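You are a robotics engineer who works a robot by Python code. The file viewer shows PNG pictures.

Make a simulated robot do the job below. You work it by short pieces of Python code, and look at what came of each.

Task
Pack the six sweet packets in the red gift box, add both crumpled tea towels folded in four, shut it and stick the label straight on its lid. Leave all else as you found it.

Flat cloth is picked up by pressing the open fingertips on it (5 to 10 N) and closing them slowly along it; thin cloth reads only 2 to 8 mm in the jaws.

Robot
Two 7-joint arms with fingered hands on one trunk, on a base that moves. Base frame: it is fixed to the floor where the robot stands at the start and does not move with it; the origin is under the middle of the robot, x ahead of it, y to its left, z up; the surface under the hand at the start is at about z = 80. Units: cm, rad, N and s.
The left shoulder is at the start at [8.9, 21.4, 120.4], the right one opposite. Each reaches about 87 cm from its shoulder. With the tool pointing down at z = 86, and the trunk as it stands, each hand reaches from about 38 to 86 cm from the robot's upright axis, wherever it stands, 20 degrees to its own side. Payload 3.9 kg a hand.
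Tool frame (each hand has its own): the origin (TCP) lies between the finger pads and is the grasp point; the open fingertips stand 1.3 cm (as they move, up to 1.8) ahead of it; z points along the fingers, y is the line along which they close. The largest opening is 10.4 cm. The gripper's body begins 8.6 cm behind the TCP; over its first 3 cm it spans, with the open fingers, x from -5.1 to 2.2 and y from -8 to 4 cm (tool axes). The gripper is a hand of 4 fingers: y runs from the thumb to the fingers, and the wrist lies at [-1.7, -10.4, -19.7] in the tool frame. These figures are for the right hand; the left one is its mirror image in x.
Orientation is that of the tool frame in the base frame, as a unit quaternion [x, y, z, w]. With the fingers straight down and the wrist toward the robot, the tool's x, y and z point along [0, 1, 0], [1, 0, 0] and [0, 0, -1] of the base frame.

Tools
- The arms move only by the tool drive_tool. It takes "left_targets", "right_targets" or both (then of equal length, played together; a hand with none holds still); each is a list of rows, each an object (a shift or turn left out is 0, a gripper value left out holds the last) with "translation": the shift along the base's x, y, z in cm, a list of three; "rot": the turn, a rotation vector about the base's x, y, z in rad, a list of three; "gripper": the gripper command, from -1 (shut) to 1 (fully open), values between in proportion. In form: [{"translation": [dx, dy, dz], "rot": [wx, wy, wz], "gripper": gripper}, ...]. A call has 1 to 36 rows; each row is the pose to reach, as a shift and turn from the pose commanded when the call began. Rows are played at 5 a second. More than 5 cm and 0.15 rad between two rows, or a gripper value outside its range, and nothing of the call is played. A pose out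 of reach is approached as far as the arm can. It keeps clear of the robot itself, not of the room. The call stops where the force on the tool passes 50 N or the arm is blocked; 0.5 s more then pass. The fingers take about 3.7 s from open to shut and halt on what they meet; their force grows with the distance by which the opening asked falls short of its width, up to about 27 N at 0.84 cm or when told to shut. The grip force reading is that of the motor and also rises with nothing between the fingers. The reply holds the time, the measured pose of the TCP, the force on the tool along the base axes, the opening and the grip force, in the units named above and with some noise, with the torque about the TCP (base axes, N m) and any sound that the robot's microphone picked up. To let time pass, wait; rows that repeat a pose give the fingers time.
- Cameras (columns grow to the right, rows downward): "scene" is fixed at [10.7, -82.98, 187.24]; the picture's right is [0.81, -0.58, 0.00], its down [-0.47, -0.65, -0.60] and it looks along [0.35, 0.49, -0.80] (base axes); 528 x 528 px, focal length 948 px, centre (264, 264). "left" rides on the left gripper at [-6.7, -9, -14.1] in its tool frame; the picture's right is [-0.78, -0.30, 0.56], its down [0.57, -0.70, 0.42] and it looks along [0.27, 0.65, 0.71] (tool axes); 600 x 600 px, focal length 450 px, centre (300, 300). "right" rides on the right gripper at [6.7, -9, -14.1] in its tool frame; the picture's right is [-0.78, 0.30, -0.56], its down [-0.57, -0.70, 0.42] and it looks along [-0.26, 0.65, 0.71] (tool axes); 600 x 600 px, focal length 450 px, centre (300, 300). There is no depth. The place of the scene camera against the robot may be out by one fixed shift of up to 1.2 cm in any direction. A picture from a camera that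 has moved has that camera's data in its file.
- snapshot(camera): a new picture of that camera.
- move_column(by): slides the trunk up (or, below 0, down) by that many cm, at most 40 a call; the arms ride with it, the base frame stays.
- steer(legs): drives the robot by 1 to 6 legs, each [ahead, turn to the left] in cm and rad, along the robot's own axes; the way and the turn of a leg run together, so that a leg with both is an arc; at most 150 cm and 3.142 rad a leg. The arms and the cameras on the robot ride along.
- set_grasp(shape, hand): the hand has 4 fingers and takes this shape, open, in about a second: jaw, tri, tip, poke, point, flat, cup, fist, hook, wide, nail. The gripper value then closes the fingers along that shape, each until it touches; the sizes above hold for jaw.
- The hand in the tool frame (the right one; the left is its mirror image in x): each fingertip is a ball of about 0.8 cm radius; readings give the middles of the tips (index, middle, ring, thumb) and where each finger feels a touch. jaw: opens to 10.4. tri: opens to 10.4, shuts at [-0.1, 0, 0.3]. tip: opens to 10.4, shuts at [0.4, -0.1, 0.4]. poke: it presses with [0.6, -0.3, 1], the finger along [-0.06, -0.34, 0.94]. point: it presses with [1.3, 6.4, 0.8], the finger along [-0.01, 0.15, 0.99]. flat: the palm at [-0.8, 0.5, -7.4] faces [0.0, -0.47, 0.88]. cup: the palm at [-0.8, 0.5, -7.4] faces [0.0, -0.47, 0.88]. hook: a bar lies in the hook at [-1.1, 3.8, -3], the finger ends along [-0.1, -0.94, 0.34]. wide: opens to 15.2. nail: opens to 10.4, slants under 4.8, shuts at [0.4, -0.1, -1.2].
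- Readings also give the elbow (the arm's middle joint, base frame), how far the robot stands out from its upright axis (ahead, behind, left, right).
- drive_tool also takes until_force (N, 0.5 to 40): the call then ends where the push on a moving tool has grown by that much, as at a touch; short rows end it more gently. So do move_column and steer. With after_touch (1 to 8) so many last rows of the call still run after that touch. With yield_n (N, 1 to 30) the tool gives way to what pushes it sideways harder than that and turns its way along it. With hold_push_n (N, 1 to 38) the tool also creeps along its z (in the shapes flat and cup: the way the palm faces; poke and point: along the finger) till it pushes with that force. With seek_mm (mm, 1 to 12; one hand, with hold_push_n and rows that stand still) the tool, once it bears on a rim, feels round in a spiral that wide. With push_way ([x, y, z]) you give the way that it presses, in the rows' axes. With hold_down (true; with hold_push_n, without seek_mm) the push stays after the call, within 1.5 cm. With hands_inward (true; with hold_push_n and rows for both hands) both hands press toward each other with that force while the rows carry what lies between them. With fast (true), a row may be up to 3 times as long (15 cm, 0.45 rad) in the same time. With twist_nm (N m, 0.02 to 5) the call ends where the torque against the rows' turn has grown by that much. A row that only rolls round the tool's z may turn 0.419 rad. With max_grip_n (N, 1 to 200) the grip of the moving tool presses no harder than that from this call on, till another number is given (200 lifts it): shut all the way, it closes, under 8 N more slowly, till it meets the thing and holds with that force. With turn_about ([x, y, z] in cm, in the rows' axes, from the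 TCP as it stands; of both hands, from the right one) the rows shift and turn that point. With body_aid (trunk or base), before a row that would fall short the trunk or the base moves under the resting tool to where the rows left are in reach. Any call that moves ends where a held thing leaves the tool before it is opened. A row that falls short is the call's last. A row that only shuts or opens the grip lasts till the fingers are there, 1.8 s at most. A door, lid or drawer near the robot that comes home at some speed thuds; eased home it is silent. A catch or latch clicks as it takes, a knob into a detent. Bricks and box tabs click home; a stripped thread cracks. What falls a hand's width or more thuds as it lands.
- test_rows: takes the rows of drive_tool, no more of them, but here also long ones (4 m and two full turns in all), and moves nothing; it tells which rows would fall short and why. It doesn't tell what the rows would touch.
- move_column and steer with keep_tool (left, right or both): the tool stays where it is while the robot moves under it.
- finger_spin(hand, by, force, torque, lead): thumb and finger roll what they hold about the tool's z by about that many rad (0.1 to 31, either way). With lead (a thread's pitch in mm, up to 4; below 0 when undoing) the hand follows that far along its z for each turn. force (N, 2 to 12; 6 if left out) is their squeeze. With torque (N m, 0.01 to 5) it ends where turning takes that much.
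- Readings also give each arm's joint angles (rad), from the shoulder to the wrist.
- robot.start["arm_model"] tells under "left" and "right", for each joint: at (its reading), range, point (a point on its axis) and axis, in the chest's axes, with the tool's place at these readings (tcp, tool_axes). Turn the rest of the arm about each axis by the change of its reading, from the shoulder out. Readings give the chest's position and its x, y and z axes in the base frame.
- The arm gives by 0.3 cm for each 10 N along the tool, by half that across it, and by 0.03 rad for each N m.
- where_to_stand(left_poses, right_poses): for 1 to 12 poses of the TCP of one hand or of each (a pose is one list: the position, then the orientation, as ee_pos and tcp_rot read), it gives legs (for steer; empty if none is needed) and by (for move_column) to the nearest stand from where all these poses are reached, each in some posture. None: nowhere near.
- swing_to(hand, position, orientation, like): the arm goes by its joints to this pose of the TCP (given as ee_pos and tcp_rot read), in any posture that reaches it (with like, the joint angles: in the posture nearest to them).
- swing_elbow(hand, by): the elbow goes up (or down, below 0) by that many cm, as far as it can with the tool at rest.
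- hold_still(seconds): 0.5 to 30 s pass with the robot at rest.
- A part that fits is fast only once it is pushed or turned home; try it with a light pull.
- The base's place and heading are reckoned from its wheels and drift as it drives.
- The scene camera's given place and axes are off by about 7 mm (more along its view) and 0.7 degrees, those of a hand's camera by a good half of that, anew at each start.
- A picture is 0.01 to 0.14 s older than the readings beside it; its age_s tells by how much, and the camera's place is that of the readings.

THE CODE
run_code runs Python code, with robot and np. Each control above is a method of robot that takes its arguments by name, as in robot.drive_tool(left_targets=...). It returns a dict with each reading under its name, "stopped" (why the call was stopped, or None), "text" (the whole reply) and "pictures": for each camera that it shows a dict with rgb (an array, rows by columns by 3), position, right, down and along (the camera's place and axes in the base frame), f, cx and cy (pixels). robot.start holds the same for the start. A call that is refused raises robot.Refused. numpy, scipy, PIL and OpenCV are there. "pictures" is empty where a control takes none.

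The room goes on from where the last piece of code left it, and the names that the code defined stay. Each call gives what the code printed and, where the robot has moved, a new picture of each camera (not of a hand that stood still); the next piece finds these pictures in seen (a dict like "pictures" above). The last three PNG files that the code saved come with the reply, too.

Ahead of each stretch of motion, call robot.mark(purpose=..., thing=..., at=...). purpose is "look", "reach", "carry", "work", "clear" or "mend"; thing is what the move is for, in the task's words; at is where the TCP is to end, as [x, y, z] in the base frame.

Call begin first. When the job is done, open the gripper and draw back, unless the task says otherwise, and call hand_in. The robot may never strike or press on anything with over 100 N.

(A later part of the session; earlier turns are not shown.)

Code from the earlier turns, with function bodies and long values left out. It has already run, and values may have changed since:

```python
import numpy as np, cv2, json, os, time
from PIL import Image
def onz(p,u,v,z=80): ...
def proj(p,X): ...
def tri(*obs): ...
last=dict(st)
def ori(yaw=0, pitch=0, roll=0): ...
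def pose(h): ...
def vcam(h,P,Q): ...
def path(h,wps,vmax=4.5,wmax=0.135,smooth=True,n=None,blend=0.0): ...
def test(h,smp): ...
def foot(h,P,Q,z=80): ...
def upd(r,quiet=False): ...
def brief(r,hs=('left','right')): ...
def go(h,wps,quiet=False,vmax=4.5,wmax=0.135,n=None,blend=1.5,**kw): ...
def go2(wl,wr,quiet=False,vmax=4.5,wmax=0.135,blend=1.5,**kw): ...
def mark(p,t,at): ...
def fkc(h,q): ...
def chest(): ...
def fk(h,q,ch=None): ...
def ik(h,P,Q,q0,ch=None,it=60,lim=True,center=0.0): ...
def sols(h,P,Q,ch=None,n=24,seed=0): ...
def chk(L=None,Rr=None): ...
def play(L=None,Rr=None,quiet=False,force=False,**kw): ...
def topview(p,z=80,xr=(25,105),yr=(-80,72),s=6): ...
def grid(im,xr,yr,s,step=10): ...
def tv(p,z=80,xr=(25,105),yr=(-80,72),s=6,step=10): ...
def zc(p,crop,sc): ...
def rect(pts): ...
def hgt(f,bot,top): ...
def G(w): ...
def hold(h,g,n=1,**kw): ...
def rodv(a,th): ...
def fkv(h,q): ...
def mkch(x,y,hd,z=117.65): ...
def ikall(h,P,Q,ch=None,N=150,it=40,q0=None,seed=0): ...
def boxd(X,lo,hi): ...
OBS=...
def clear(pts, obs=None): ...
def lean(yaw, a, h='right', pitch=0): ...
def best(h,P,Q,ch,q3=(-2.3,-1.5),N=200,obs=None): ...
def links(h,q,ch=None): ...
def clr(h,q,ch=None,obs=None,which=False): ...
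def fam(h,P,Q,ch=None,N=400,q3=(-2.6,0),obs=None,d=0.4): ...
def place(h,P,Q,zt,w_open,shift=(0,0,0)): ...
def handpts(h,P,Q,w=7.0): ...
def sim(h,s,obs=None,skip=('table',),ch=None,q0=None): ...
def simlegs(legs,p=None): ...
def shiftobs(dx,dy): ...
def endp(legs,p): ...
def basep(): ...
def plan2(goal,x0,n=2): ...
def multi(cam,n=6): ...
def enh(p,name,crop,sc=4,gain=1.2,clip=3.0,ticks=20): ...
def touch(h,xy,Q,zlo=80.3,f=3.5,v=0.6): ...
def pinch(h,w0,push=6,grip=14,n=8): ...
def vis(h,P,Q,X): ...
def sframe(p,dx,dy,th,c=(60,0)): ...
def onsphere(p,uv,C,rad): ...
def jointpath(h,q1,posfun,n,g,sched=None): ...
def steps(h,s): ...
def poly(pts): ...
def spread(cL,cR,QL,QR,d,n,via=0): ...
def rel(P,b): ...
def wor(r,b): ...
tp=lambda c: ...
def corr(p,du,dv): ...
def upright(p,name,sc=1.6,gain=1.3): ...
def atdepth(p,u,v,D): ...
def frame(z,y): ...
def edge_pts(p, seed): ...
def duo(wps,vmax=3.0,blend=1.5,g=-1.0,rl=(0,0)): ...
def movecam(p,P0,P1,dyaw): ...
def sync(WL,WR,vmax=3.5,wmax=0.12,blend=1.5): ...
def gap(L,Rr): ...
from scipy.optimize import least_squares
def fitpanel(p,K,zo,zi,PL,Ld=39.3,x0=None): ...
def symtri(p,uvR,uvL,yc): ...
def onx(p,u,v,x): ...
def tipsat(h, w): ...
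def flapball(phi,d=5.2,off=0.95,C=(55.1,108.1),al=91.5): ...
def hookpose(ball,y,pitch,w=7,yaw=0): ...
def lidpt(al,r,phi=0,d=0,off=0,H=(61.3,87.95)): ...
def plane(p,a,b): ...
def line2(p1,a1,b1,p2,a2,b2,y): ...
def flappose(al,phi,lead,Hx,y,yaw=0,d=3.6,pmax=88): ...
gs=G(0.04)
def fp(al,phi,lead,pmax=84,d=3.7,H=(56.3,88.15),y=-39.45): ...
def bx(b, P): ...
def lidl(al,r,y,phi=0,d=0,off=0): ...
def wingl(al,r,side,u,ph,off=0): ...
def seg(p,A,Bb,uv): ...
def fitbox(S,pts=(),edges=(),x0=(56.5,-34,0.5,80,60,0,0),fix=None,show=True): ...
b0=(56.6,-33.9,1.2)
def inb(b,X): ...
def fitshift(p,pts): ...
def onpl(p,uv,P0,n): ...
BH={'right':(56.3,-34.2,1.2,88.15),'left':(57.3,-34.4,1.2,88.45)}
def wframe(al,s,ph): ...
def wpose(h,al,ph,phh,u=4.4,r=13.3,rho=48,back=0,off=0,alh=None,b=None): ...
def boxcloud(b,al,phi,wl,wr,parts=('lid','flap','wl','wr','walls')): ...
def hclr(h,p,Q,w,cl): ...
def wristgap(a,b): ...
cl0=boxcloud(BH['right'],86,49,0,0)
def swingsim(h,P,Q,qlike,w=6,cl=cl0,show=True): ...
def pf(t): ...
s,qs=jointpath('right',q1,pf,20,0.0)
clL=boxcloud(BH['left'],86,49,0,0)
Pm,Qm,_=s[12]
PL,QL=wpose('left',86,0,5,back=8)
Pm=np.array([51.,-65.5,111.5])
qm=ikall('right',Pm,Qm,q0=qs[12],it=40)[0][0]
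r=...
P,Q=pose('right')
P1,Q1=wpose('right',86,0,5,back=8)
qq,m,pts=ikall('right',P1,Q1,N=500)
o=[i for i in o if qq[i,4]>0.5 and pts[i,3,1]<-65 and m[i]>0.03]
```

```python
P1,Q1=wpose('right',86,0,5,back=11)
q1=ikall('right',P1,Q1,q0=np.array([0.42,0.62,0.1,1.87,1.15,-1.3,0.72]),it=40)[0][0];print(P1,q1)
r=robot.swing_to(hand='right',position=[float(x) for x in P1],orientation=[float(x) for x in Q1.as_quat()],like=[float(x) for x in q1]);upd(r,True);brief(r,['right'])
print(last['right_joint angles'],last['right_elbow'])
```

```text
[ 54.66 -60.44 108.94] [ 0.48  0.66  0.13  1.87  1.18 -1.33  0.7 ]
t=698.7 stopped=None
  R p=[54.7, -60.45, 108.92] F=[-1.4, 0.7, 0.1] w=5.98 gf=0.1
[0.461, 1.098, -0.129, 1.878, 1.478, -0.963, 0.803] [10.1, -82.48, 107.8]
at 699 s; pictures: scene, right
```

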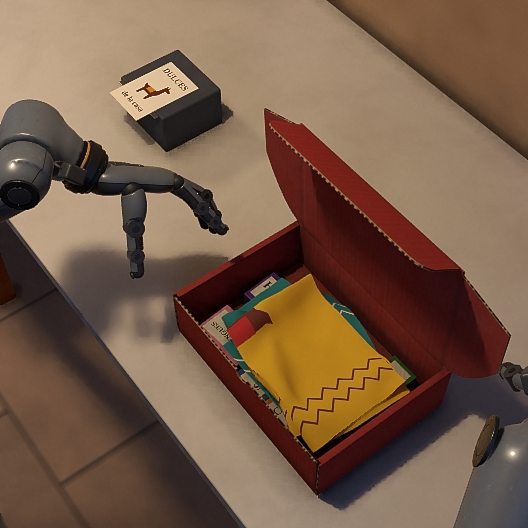

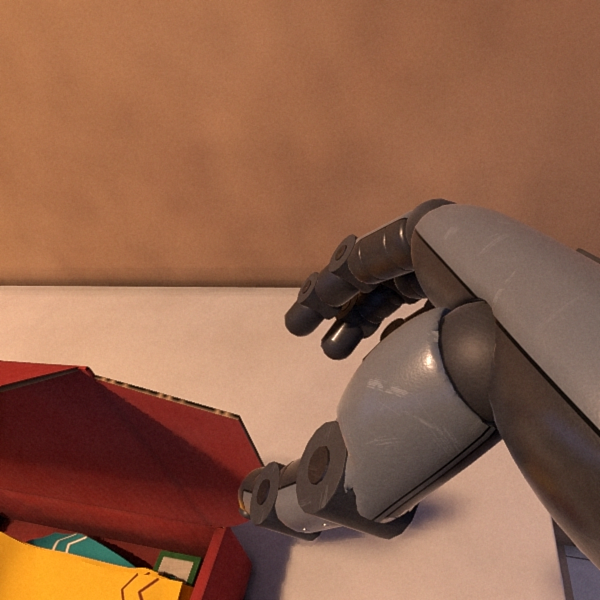

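```python
PLb,QL=wpose('left',86,0,3,back=8);PLp,_=wpose('left',86,0,3,back=0.8);PRp,QR=wpose('right',86,0,3,back=0.8)
sl=path('left',[((44,-10,103),ori(-2,0,-43),G(7)),(PLb+[-2,1.6,1.5],QL,G(6)),(PLb,QL,G(5.5)),(PLp,QL,G(4.5))],blend=1.5,vmax=3.6)
sr=path('right',[(PRp,QR,G(4.5))],n=len(sl))
print(len(sl),[min(v[0] for v in hclr('left',p,Q,(g+1)*5.2,clL).values()) for p,Q,g in sl])
print([min(v[0] for v in hclr('right',p,Q,(g+1)*5.2,cl0).values()) for p,Q,g in sr])
mark('reach','side wings of the gift box lid',PLp)
play(sl,sr)
print(last['left_joint angles'],last['right_joint angles'])
```

```text
11 [6.8, 7.6, 6.2, 5.1, 5.0, 3.6, 3.3, 2.9, 2.3, 2.2, 2.2]
[5.9, 5.0, 4.2, 3.4, 2.8, 2.4, 2.3, 2.2, 2.2, 2.2, 2.2]
t=702.0 stopped=None
  L p=[55.95, -15.68, 102.53] F=[1.0, -0.9, -0.4] w=4.48 gf=0.1
  R p=[55.61, -52.86, 102.13] F=[-1.1, 0.4, -0.3] w=4.54 gf=0.0
  extra: {"left joints allow a turn about the tool's z of": [2.269, -2.618], "right joints allow a turn about the tool's z of": [2.793, -2.094]}
[0.356, 0.597, 0.033, 1.92, 1.026, -1.189, 0.745] [0.475, 0.951, -0.326, 1.899, 1.253, -0.845, 0.876]
at 702 s; pictures: scene, right, left
```

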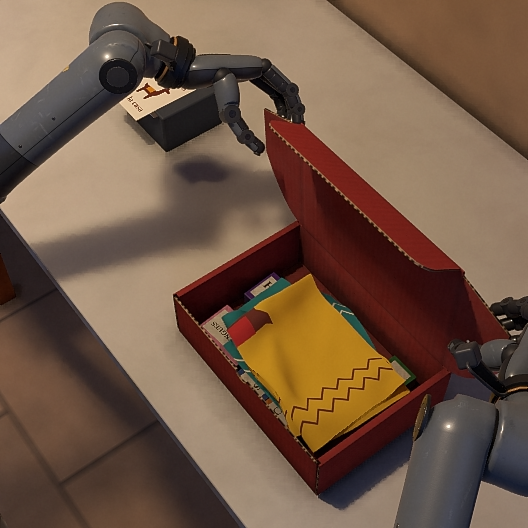

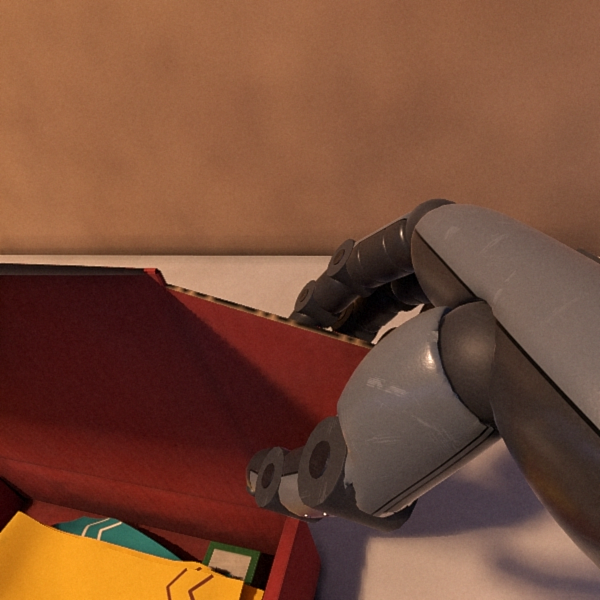

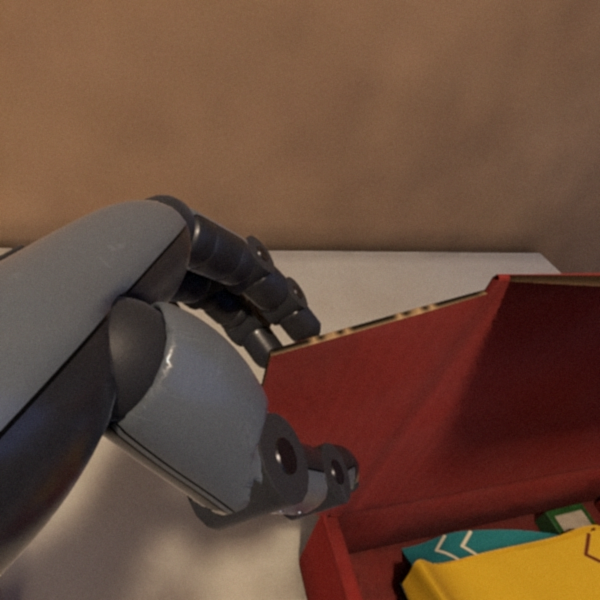

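```python
Rprev=r['pictures']['right'] if r.get('pictures') else None
L3=multi('left',5);R3=multi('right',5)
def over(p,b,al,phi,wl,wr,name,crop=(0,0,600,600),sc=2,gain=1.7):
    im=enh(p,None,crop,sc,gain,2.0,50 if sc<3 else 20)
    def ln(P,c=(0,255,0)):
        uv=np.array([proj(p,bx(b,x)) for x in P]);o=np.array(p['position']);dep=np.array([(bx(b,x)-o)@np.array(p['along']) for x in P])
        uv=((uv-crop[:2]+0.5)*sc)
        for i in range(len(P)-1):
            if dep[i]>2 and dep[i+1]>2: cv2.line(im,tuple(np.clip(uv[i],-9999,9999).astype(int)),tuple(np.clip(uv[i+1],-9999,9999).astype(int)),c,1,cv2.LINE_AA)
    def sub(a,c,n=8): return [np.array(a)+(np.array(c)-np.array(a))*t for t in np.linspace(0,1,n)]
    for s,ph in ((1,wl),(-1,wr)):
        ln([wingl(al,r,s,u,ph) for u,r in [(0,0.3),(0,10),(0,19.8),(7.4,17),(7.4,8.9),(6.5,5.5),(5,3),(2.9,0.8),(0,0.3)]])
        ln(sub((0.15,s*14.75,-0.25),(-20.25,s*14.75,-0.25)),(0,255,255));ln(sub((0.15,s*13.9,-0.25),(-20.25,s*13.9,-0.25)),(0,255,255))
    ln(sub((-20.25,14.75,-0.25),(-20.25,-14.75,-0.25)),(0,255,255))
    ln(sub(lidl(al,20.3,13.4),lidl(al,20.3,-13.4)),(255,255,0));ln(sub(lidl(al,20.3,11.5,phi,7.4),lidl(al,20.3,-11.5,phi,7.4)),(255,255,0))
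    Image.fromarray(im).save(name)
over(corr(L3,4,5),BH['left'],85.8,49,0,0,'a.png',(200,220,600,600),2.5 if False else 2)
over(corr(R3,2,5.5),BH['right'],85.8,49,0,0,'b.png',(0,220,400,600),2)
print(Rprev is None)
```

```text
True
at 702 s; pictures: a.png, b.png
```

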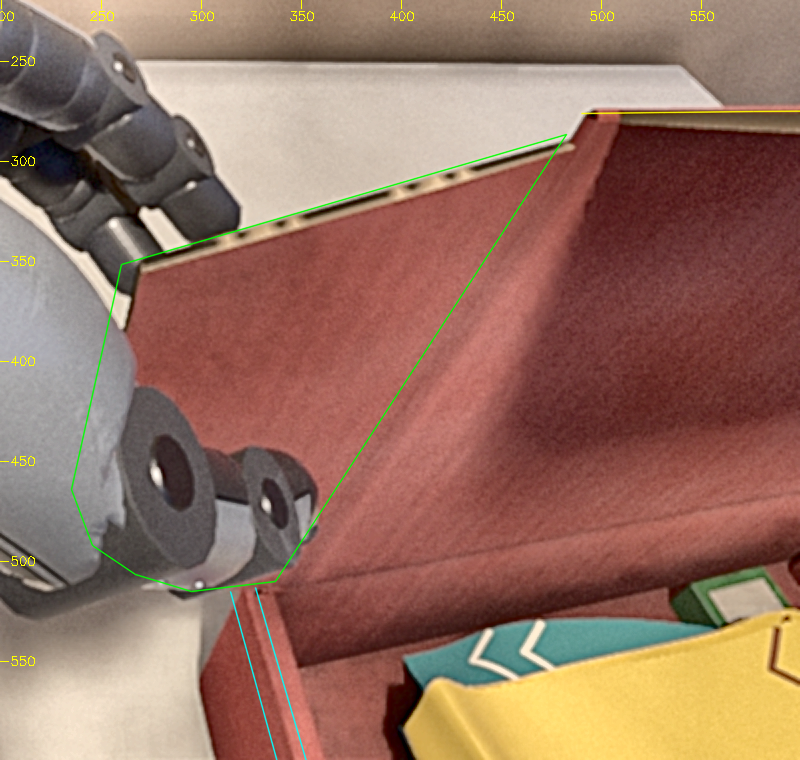

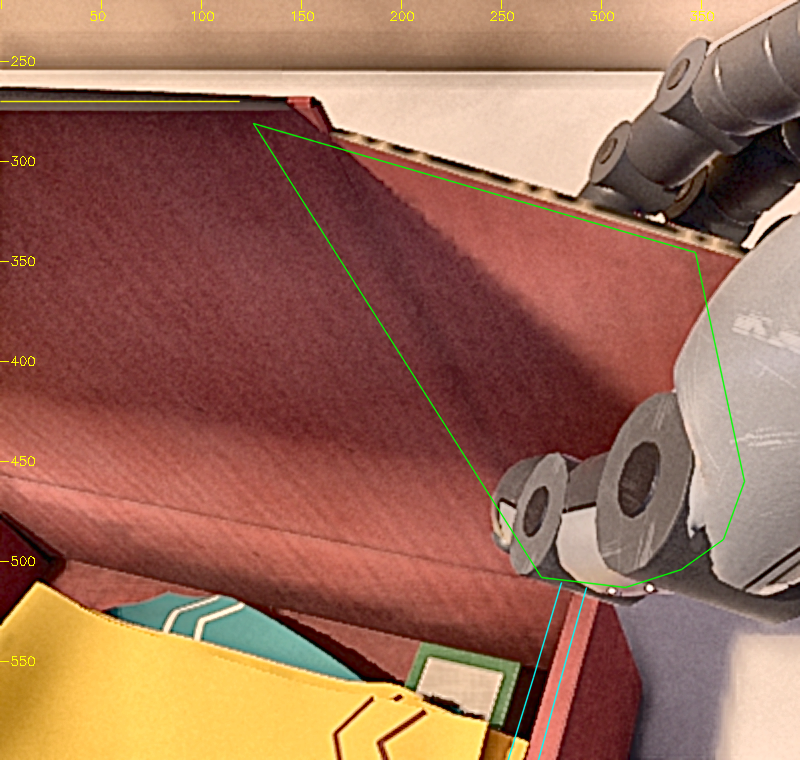

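```python
Rv=vcam('right',np.array([54.7,-60.45,108.92]),Q1);Rv=corr(Rv,2,5.5) if Rv['cx']==300 else Rv
R3c=corr(R3,2,5.5);L3c=corr(L3,4,5)
for nm,a,c in [('crease top',(94,376),(166,285)),('lid corner',(90,367),(157,268)),('hinge outer',(229,528),(297,519)),('hinge inner',(218,527),(283,518))]:
    X,e=tri((Rv,*a),(R3c,*c));print(nm,X.round(2),inb(BH['right'],X).round(2),e)
print('model',wingl(85.8,19.8,-1,0,0),lidl(85.8,20.3,-13.4))
def fit2(obs,b,free=(0,1,2)):
    def f(d):
        bb=(b[0]+d[0],b[1]+d[1],b[2],b[3]+d[2]);return np.concatenate([proj(p,bx(bb,P))-uv for p,P,uv in obs])
    s=least_squares(f,[0,0,0]);print('d',s.x.round(2),s.fun.round(1));return s.x
fit2([(Rv,wingl(85.8,19.8,-1,0,0),(94,376)),(R3c,wingl(85.8,19.8,-1,0,0),(166,285)),(Rv,wingl(85.8,17,-1,7.4,0),(240,415)),(R3c,(0,-14.75,-0.25),(297,519)),(Rv,(0,-14.75,-0.25),(229,528))],BH['right'])
fit2([(L3c,wingl(85.8,19.8,1,0,0),(485,291)),(L3c,wingl(85.8,17,1,7.4,0),(269,353)),(L3c,(0,14.75,-0.25),(320,514))],BH['left'])
```

```text
crease top [ 55.67 -48.65 107.39] [ -0.93 -14.43  19.24] [0.06, 0.06]
lid corner [ 55.82 -48.54 107.97] [ -0.78 -14.33  19.82] [0.02, 0.02]
hinge outer [ 57.53 -48.49  85.49] [  0.93 -14.31  -2.66] [0.1, 0.1]
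hinge inner [ 57.42 -47.48  85.48] [  0.84 -13.3   -2.67] [0.12, 0.12]
model [ -1.45 -13.4   19.75] [ -1.49 -13.4   20.25]
d [ 0.73 -0.58 -0.83] [-0.6  1.3 -5.7  2.4 -1.7  2.3  9.2 -6.8  5.  -2.8]
d [ 0.27 -0.44 -0.38] [-0.6 -0.5  0.9 -0.2 -0.7  1.2]
at 702 s; pictures: none, as the robot has not moved
```

```python
BH={'right':(56.8,-35.05,1.2,87.7),'left':(57.5,-34.8,1.2,88.1)}
a=wpose('left',85.8,0,4);b=wpose('right',85.8,0,4)
sl=path('left',[(*a,G(2.5))],n=3)+[(*a,gs)];sr=path('right',[(*b,G(2.5))],n=3)+[(*b,gs)]
r=play(sl,sr,max_grip_n=12)
for h in ('left','right'): print(h,r.get(h+'_fingertips'),[ (k,v) for k,v in r.items() if 'touch' in k and h in k],r[h+'_torque'])
```

```text
t=705.0 stopped=None
  L p=[56.04, -16.76, 101.57] F=[0.1, -1.3, -0.3] w=0.06 gf=12.2
  R p=[56.23, -53.16, 101.21] F=[0.2, 1.6, 0.0] w=0.0 gf=12.0
  extra: {'left_touch': [[-0.7, -0.08, 0.15], [1.14, -0.04, 0.37], [3.01, 0.02, 0.02], [-0.07, -0.34, 0.26]], 'right_touch': [[0.73, -0.03, 0.38], [-1.12, 0.07, 0.32], [-2.98, -0.15, -0.06], [-0.01, -0.23, 0.3]], "left joints allow a turn about the tool's z of": [2.269, -2.967], "right joints allow a turn about the tool's z of": [2.793, -2.094]}
left [[-0.68, 0.5, 0.31], [1.04, 0.52, 0.38], [2.98, 0.58, 0.01], [-0.03, -1.01, 0.24]] [('left_touch', [[-0.7, -0.08, 0.15], [1.14, -0.04, 0.37], [3.01, 0.02, 0.02], [-0.07, -0.34, 0.26]])] [0.0, -0.03, -0.13]
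right [[0.72, 0.58, 0.35], [-1.07, 0.64, 0.33], [-2.98, 0.62, 0.08], [0.05, -0.8, 0.22]] [('right_touch', [[0.73, -0.03, 0.38], [-1.12, 0.07, 0.32], [-2.98, -0.15, -0.06], [-0.01, -0.23, 0.3]])] [-0.06, -0.1, -0.2]
at 705 s; pictures: scene, right, left
```

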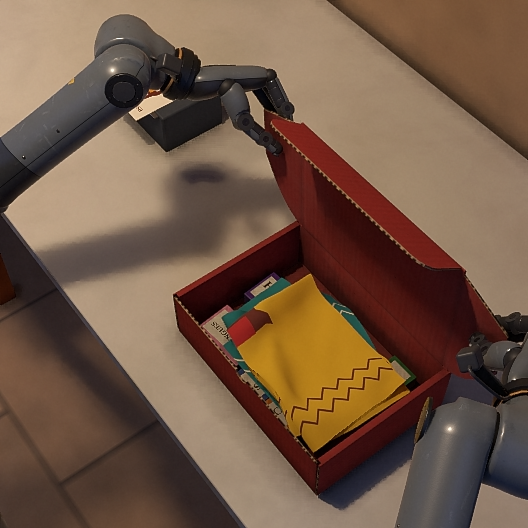

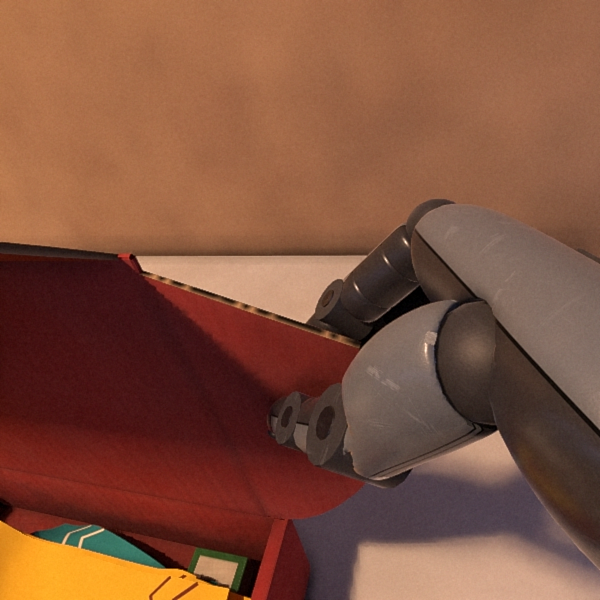

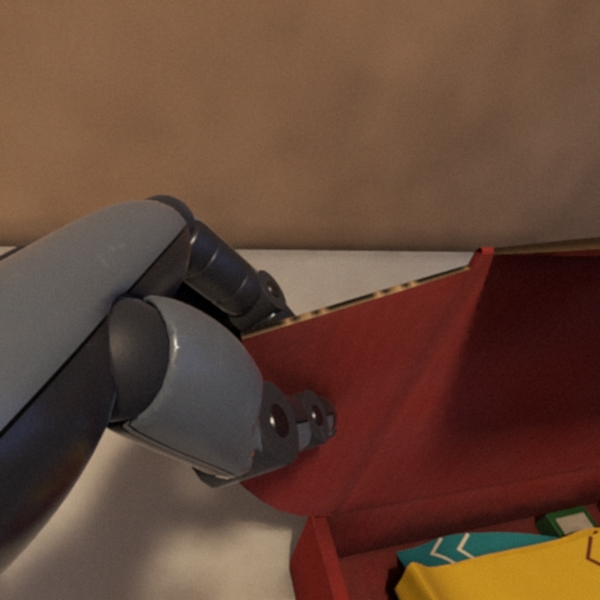

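```python
def wseq(keys,n,**kw):
    K=np.array(keys,float);c=np.r_[0,np.cumsum(np.abs(np.diff(K,axis=0)).max(1))]
    w=np.ones(n);w[0]=0.6;w[-1]=0.5;t=np.cumsum(w)/w.sum()*c[-1]
    X=np.array([np.interp(t,c,K[:,k]) for k in range(3)]).T
    return [(*wpose('left',*x,**kw),gs) for x in X],[(*wpose('right',*x,**kw),gs) for x in X]
sl,sr=wseq([(85.8,0,4),(85.8,20,30),(85.8,45,55),(85.8,70,69),(85.5,99,76)],18)
print(gap(sl,sr).min(),wristgap(sl[-1],sr[-1]),chk(sl,sr)[0])
mark('work','fold the side wings of the gift box lid',sr[-1][0])
r=play(sl,sr,until_force=15)
for h in ('left','right'): print(h,[ (k,v) for k,v in r.items() if 'touch' in k and h in k],r[h+'_torque'],r[h+'_joint angles'])
```

```text
6.649157993943139 13.260992943823263 True
t=709.7 stopped=None
  L p=[51.55, -21.85, 101.35] F=[1.1, 5.4, 1.2] w=0.13 gf=11.9
  R p=[51.32, -48.28, 100.89] F=[-0.7, -6.1, -0.6] w=0.0 gf=12.3
  extra: {'left_touch': [[-0.89, 0.3, 0.48], [0.87, 0.07, 0.85], None, [0.01, -0.28, 0.06]], 'right_touch': [[0.89, 0.37, 0.62], [-1.01, -0.11, 0.5], None, [-0.06, -0.29, 0.12]], "left joints allow a turn about the tool's z of": [6.283, 0.0], "right joints allow a turn about the tool's z of": [0.0, -6.283]}
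left [('left_touch', [[-0.89, 0.3, 0.48], [0.87, 0.07, 0.85], None, [0.01, -0.28, 0.06]])] [0.07, 0.01, 0.31] [0.4, 0.307, -0.642, 2.007, -0.56, -1.773, 2.244]
right [('right_touch', [[0.89, 0.37, 0.62], [-1.01, -0.11, 0.5], None, [-0.06, -0.29, 0.12]])] [0.0, -0.18, -0.15] [0.421, 0.3, -0.691, 1.99, -0.532, -1.726, 2.238]
at 710 s; pictures: scene, right, left
```

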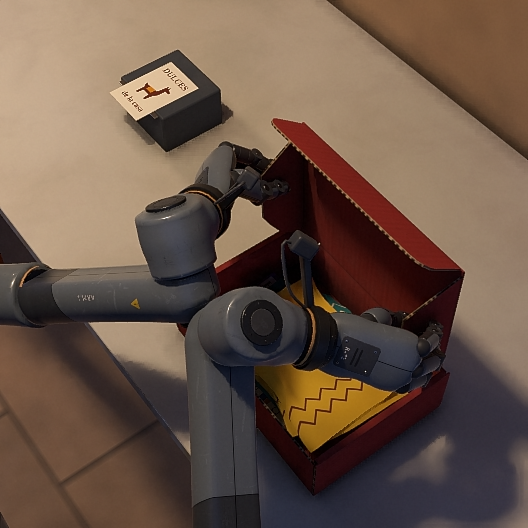

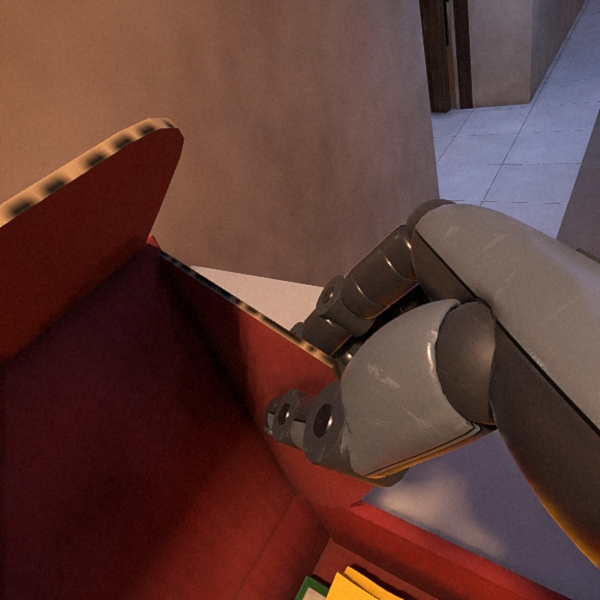

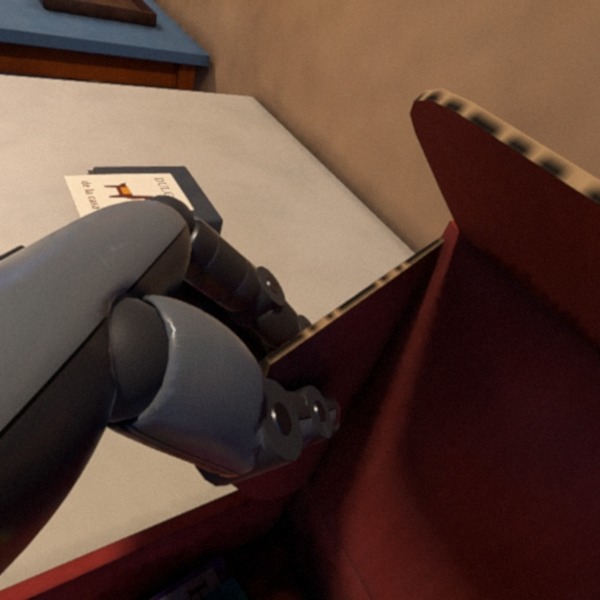

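```python
S=multi('scene',6);L3=multi('left',6);R3=multi('right',6)
over(corr(L3,4,5),BH['left'],85.5,49,99,99,'a.png',(100,150,600,600),2,2.2)
over(corr(R3,2,5.5),BH['right'],85.5,49,99,99,'b.png',(0,150,500,600),2,2.2)
over(sframe(S,-5.6,0,-0.3),b0,85.5,49,99,99,'c.png',(160,90,500,510),2,1.6)
```

```text
at 710 s; pictures: a.png, b.png, c.png
```

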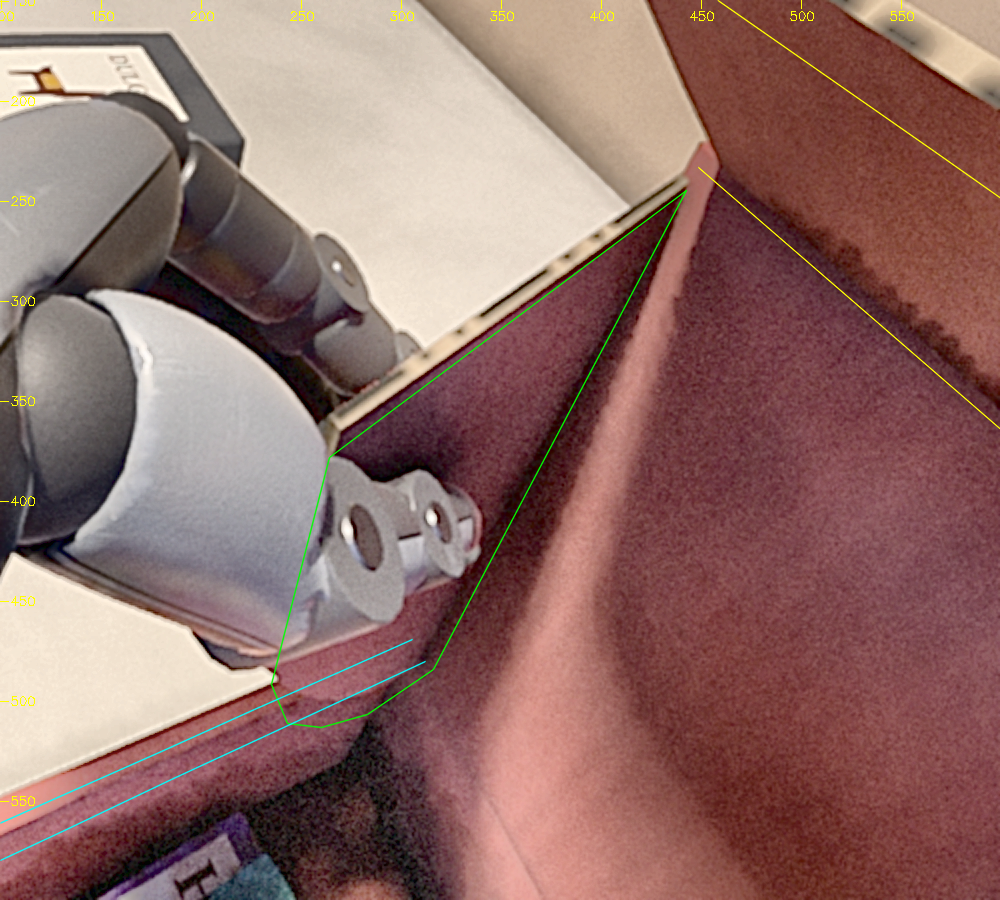

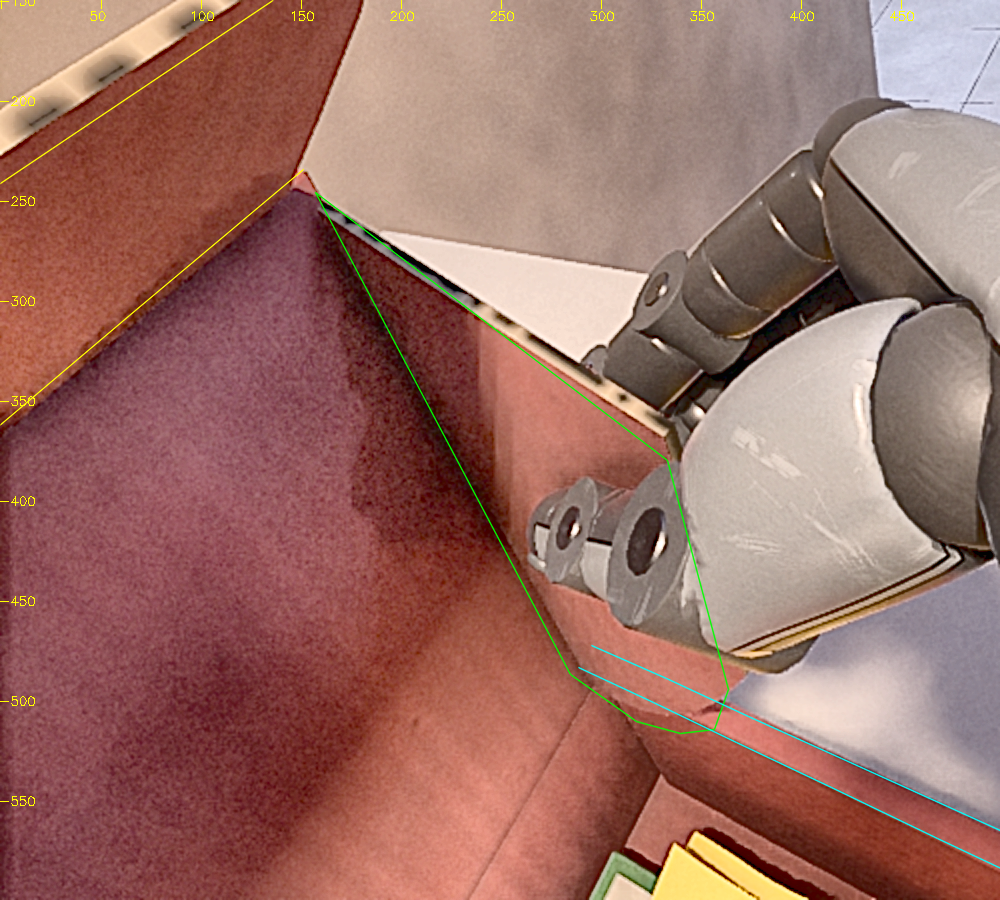

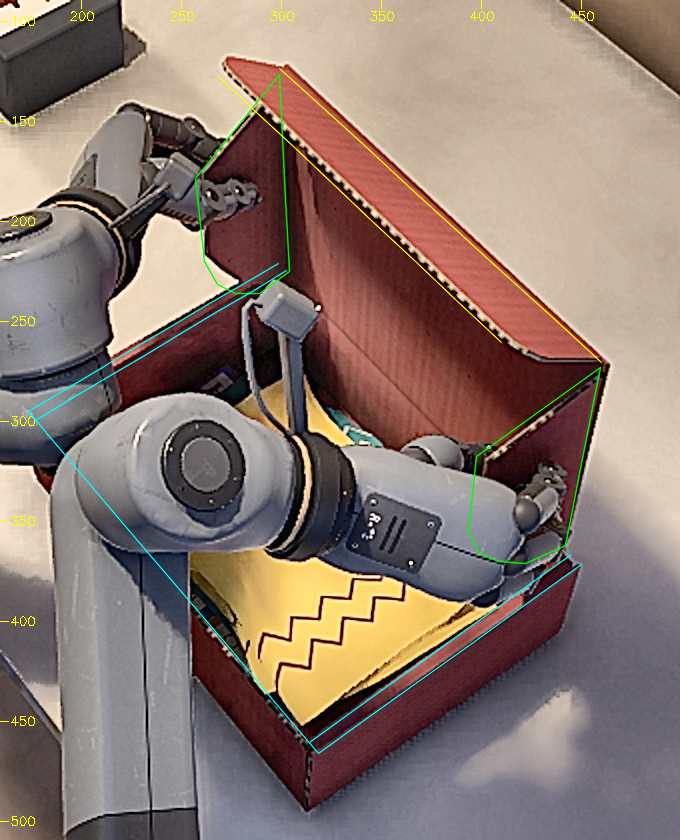

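```python
sl,sr=wseq([(85.5,99,76),(78,102,76),(66,102,75),(50,97,72)],10)
print(gap(sl,sr).min(),wristgap(sl[-1],sr[-1]),chk(sl,sr))
cl=boxcloud(BH['right'],50,45,95,95,('lid','flap','walls'));print(hclr('right',*sr[-1][:2],0.3,cl))
OB2={'box':([36,-50,80],[57,-19.5,87.9]),'table':OBS['table']}
sim('right',sr,OB2);sim('left',sl,OB2)
```

```text
6.26071290986138 16.11303115865599 (True, 'every row is in reach\nleft fingertips at the last pose, as now bent (base frame): [[45.5, -21.9, 96.2], [45.5, -21.9, 94.4], [45.0, -21.5, 92.5], [45.1, -23.3, 95.4]]\nright fingertips at the last pose, as now bent (base frame): [[45.6, -48.4, 95.9], [45.3, -48.5, 94.1], [44.9, -49.0, 92.3], [44.8, -46.9, 95.1]]')
{'lid': (2.5, 11), 'flap': (5.9, 15), 'walls': (2.6, 0)}
sim: n=10 ikfail=2 arm 5.7 (table3 row 7) hand 2.1 (box row 9) qend=[ 0.14  0.55 -0.92  1.95 -1.11 -1.38  2.9 ]
sim: n=10 ikfail=1 arm 3.8 (table3 row 8) hand 2.5 (box row 9) qend=[ 0.08  0.56 -0.89  1.93 -1.21 -1.41  2.98]
at 710 s; pictures: scene
```

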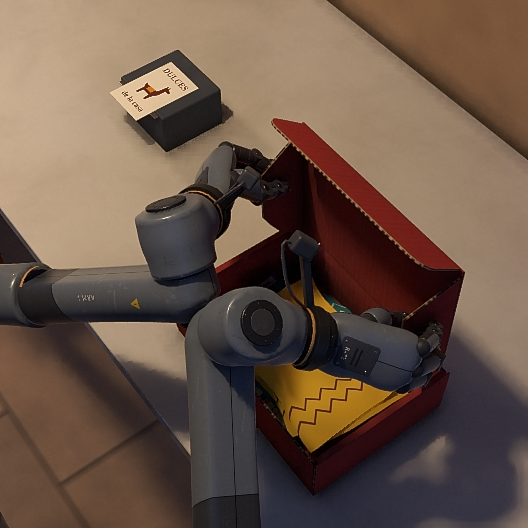

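```python
def wseq(keys,n,**kw):
    K=np.array(keys,float);c=np.r_[0,np.cumsum(np.abs(np.diff(K,axis=0)).max(1))]
    w=np.ones(n);w[0]=0.6;w[-1]=0.5;t=np.cumsum(w)/w.sum()*c[-1]
    X=np.array([np.interp(t,c,K[:,k]) for k in range(4)]).T
    return [(*wpose('left',*x[:3],alh=x[3],**kw),gs) for x in X],[(*wpose('right',*x[:3],alh=x[3],**kw),gs) for x in X]
sl,sr=wseq([(85.5,99,76,85.5),(78,102,75,80),(66,102,74,71),(50,97,71,59)],10)
print(gap(sl,sr).min(),wristgap(sl[-1],sr[-1]),chk(sl,sr)[0])
print(hclr('right',*sr[-1][:2],0.3,cl))
for h,s_ in (('right',sr),('left',sl)):
    q=np.array(last[h+'_joint angles'])
    for p,Q,g in s_:
        qq,m,pts=ikall(h,p,Q,q0=q,it=30)
        if len(qq): q=qq[0]
        print(len(qq),q.round(2),clr(h,q,obs={'t':OBS['table']}).round(1),clr(h,q,obs={'b':OB2['box']}).round(1))
```

```text
6.513284957706046 16.758314672645408 True
{'lid': (2.4, 11), 'flap': (4.4, 15), 'walls': (4.2, 0)}
1 [ 0.4   0.31 -0.71  2.   -0.55 -1.7   2.26] [11.] [13.]
1 [ 0.35  0.34 -0.74  2.03 -0.6  -1.65  2.31] [10.7] [12.9]
1 [ 0.31  0.37 -0.77  2.05 -0.66 -1.61  2.36] [10.6] [12.1]
1 [ 0.27  0.4  -0.8   2.06 -0.72 -1.56  2.42] [10.6] [11.2]
1 [ 0.23  0.43 -0.82  2.06 -0.78 -1.52  2.49] [10.8] [10.5]
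1 [ 0.19  0.46 -0.85  2.06 -0.84 -1.47  2.57] [11.1] [9.8]
1 [ 0.16  0.5  -0.87  2.05 -0.91 -1.43  2.64] [10.5] [9.1]
1 [ 0.13  0.53 -0.89  2.03 -0.98 -1.39  2.73] [8.6] [8.1]
1 [ 0.11  0.56 -0.91  2.   -1.05 -1.36  2.82] [6.7] [7.2]
1 [ 0.1   0.57 -0.92  1.99 -1.08 -1.35  2.86] [5.7] [6.8]
1 [ 0.37  0.32 -0.66  2.02 -0.58 -1.74  2.26] [10.7] [12.7]
1 [ 0.33  0.35 -0.7   2.05 -0.63 -1.7   2.31] [10.4] [12.7]
1 [ 0.29  0.37 -0.73  2.06 -0.68 -1.66  2.36] [10.2] [12.3]
1 [ 0.24  0.4  -0.76  2.07 -0.74 -1.62  2.43] [10.2] [11.3]
1 [ 0.21  0.43 -0.78  2.08 -0.8  -1.58  2.49] [10.3] [10.4]
1 [ 0.17  0.47 -0.81  2.07 -0.86 -1.53  2.57] [10.5] [9.7]
1 [ 0.13  0.5  -0.83  2.07 -0.92 -1.49  2.64] [10.6] [9.3]
1 [ 0.11  0.53 -0.85  2.05 -0.99 -1.46  2.72] [9.] [8.3]
1 [ 0.08  0.56 -0.87  2.02 -1.06 -1.43  2.81] [7.] [7.4]
1 [ 0.07  0.58 -0.88  2.01 -1.09 -1.41  2.85] [6.1] [6.9]
at 710 s; pictures: scene
```

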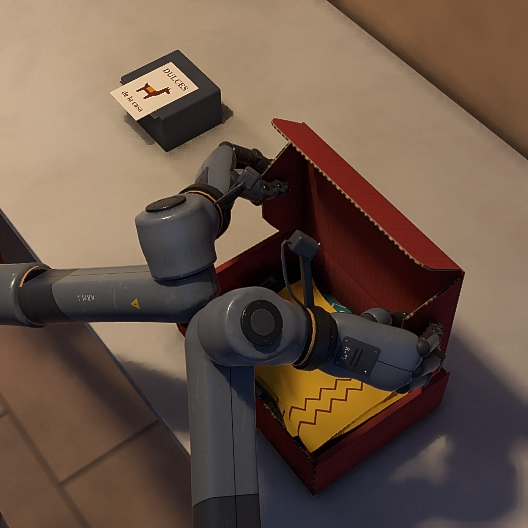

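```python
mark('work','lower the lid of the gift box with its wings inside',sr[-1][0])
r=play(sl,sr,until_force=10)
for h in ('left','right'): print(h,[ (k,v) for k,v in r.items() if 'touch' in k and h in k],r[h+'_torque'],r[h+'_joint angles'])
```

```text
t=714.1 stopped=None
  L p=[44.85, -22.09, 95.95] F=[1.2, 7.9, 4.8] w=0.19 gf=12.1
  R p=[44.63, -48.34, 95.52] F=[-4.6, -10.0, 2.8] w=0.0 gf=11.8
  extra: {'left_touch': [[-0.9, 0.66, 0.58], [0.74, 0.23, 0.96], None, [0.21, -0.32, 0.05]], 'right_touch': [[0.88, 0.59, 0.72], [-0.93, 0.05, 0.74], None, [-0.13, -0.28, 0.02]], "left joints allow a turn about the tool's z of": [5.76, -1.396], "right joints allow a turn about the tool's z of": [1.571, -5.061]}
left [('left_touch', [[-0.9, 0.66, 0.58], [0.74, 0.23, 0.96], None, [0.21, -0.32, 0.05]])] [-0.15, -0.24, 0.47] [0.129, 0.623, -0.937, 2.011, -1.058, -1.478, 2.889]
right [('right_touch', [[0.88, 0.59, 0.72], [-0.93, 0.05, 0.74], None, [-0.13, -0.28, 0.02]])] [0.12, -0.41, -0.37] [0.11, 0.578, -0.925, 1.99, -1.086, -1.367, 2.869]
at 714 s; pictures: scene, right, left
```

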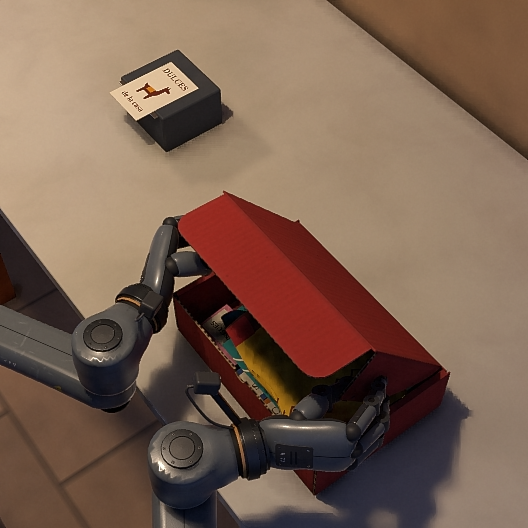

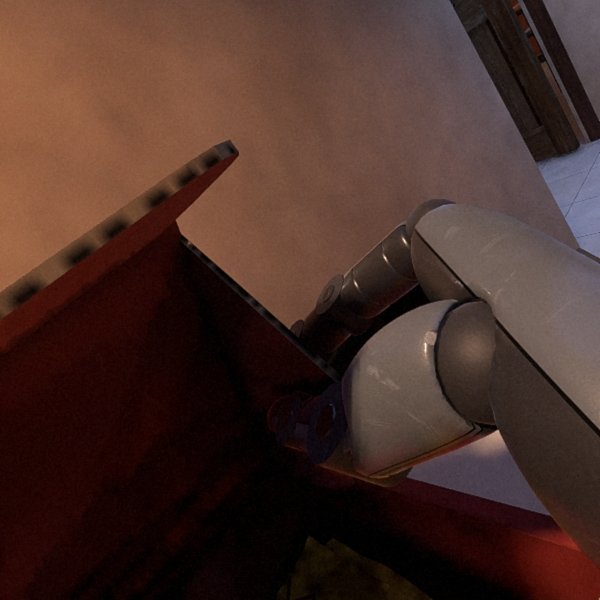

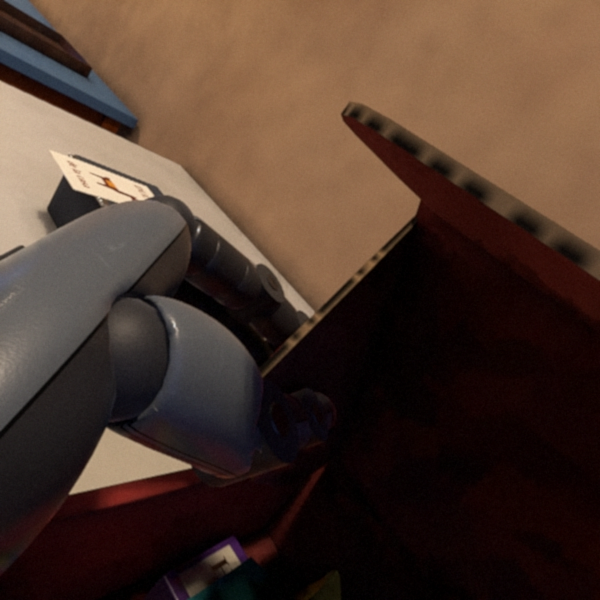

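```python
S=multi('scene',8);L3=multi('left',10);R3=multi('right',10)
enh(L3,'a.png',(50,330,450,600),2.5 if False else 2,3.0,3.0,50)
enh(R3,'b.png',(200,330,600,600),2,3.0,3.0,50)
enh(S,'c.png',(160,170,470,510),3,1.8,3.0,20)
```

```text
at 714 s; pictures: a.png, b.png, c.png
```

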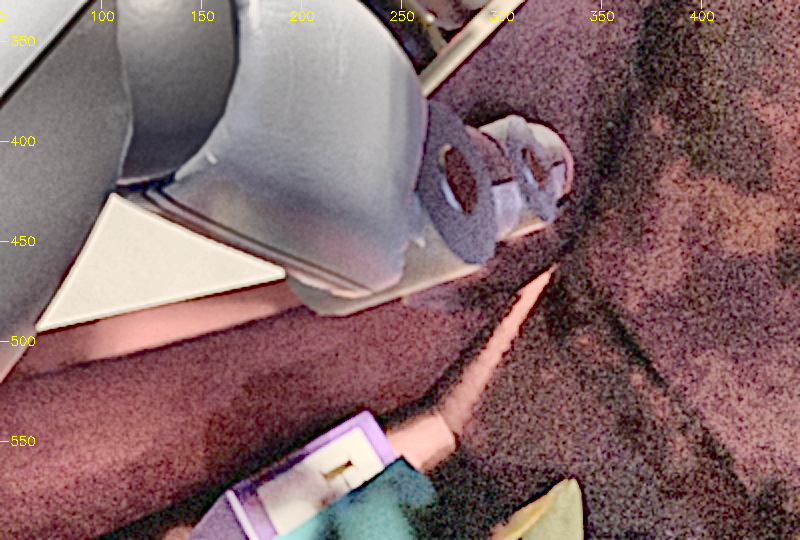

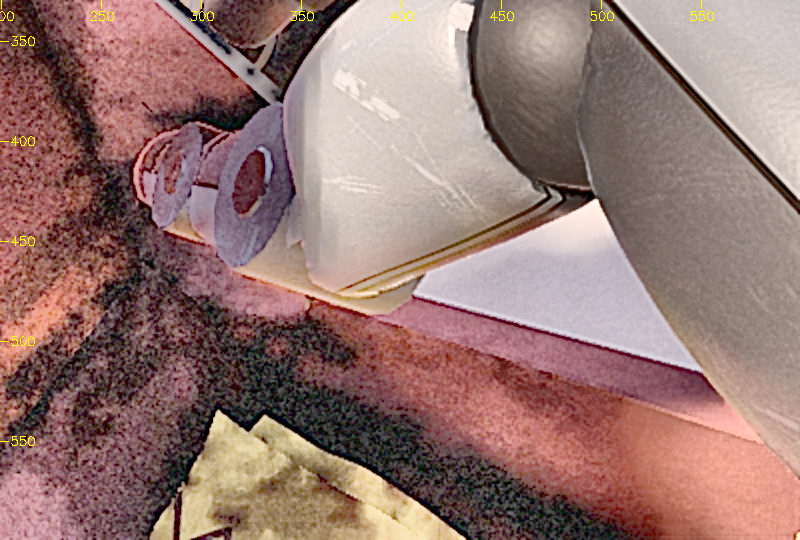

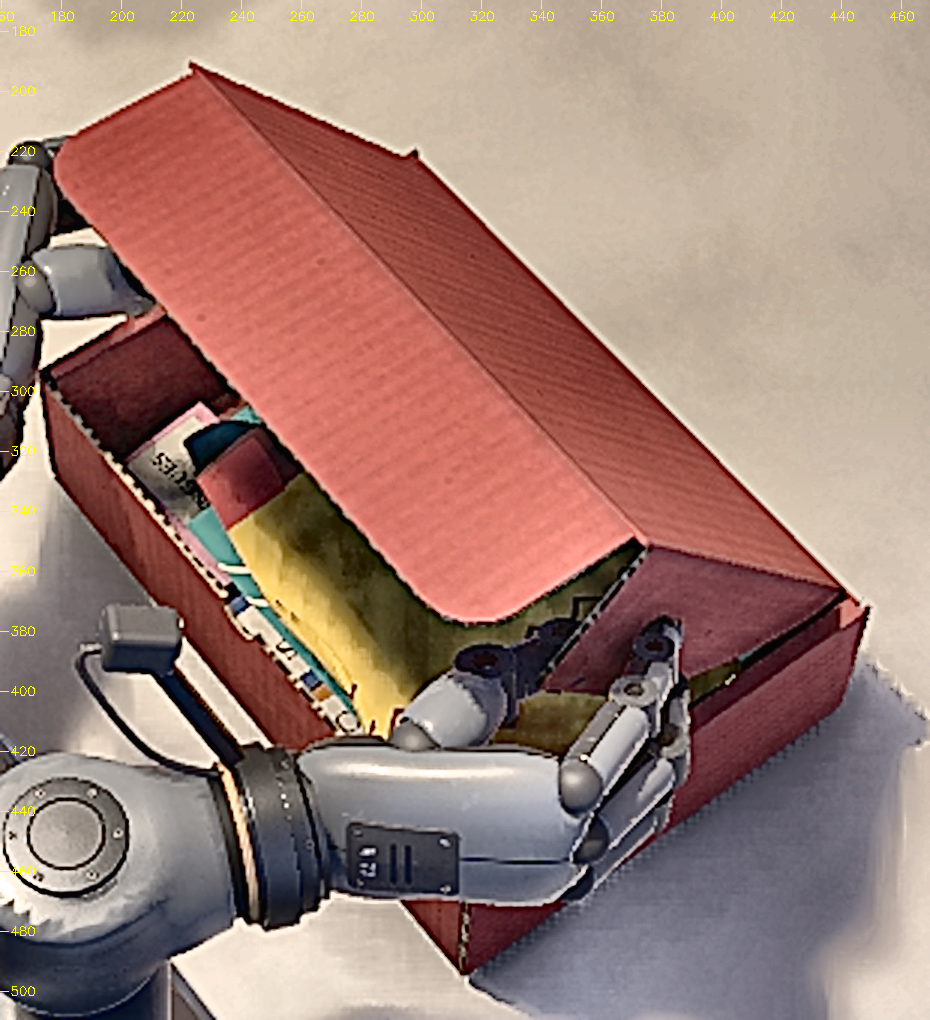

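```python
fx=fitbox(S,dict(BL=(298,220),BR=(449,372),FL=(173,293.5),FRb=(314.5,494),CL=(223.5,191),CR=(375,351)),[(200,257),(240,302),(290,360)],(56.6,-34,1,50,45,95,95))
Sc=sframe(S,-5.6,0,-0.3)
over(Sc,fx[:3],fx[3],fx[4],97,97,'a.png',(340,330,470,450),7,2.0)
enh(S,'b.png',(340,330,470,450),7,2.2,3.0,10)
```

```text
Hx,Hy,yaw,alpha,phi,wl,wr [ 56.6 -33.9   0.9  50.7  52.2  95.   95. ] res [ 1.2  0.8  0.7  0.2  0.5  1.   0.1  0.3 -0.4  0.5 -1.6 -2.2  0.3  0.4 -0.7]
at 714 s; pictures: a.png, b.png
```

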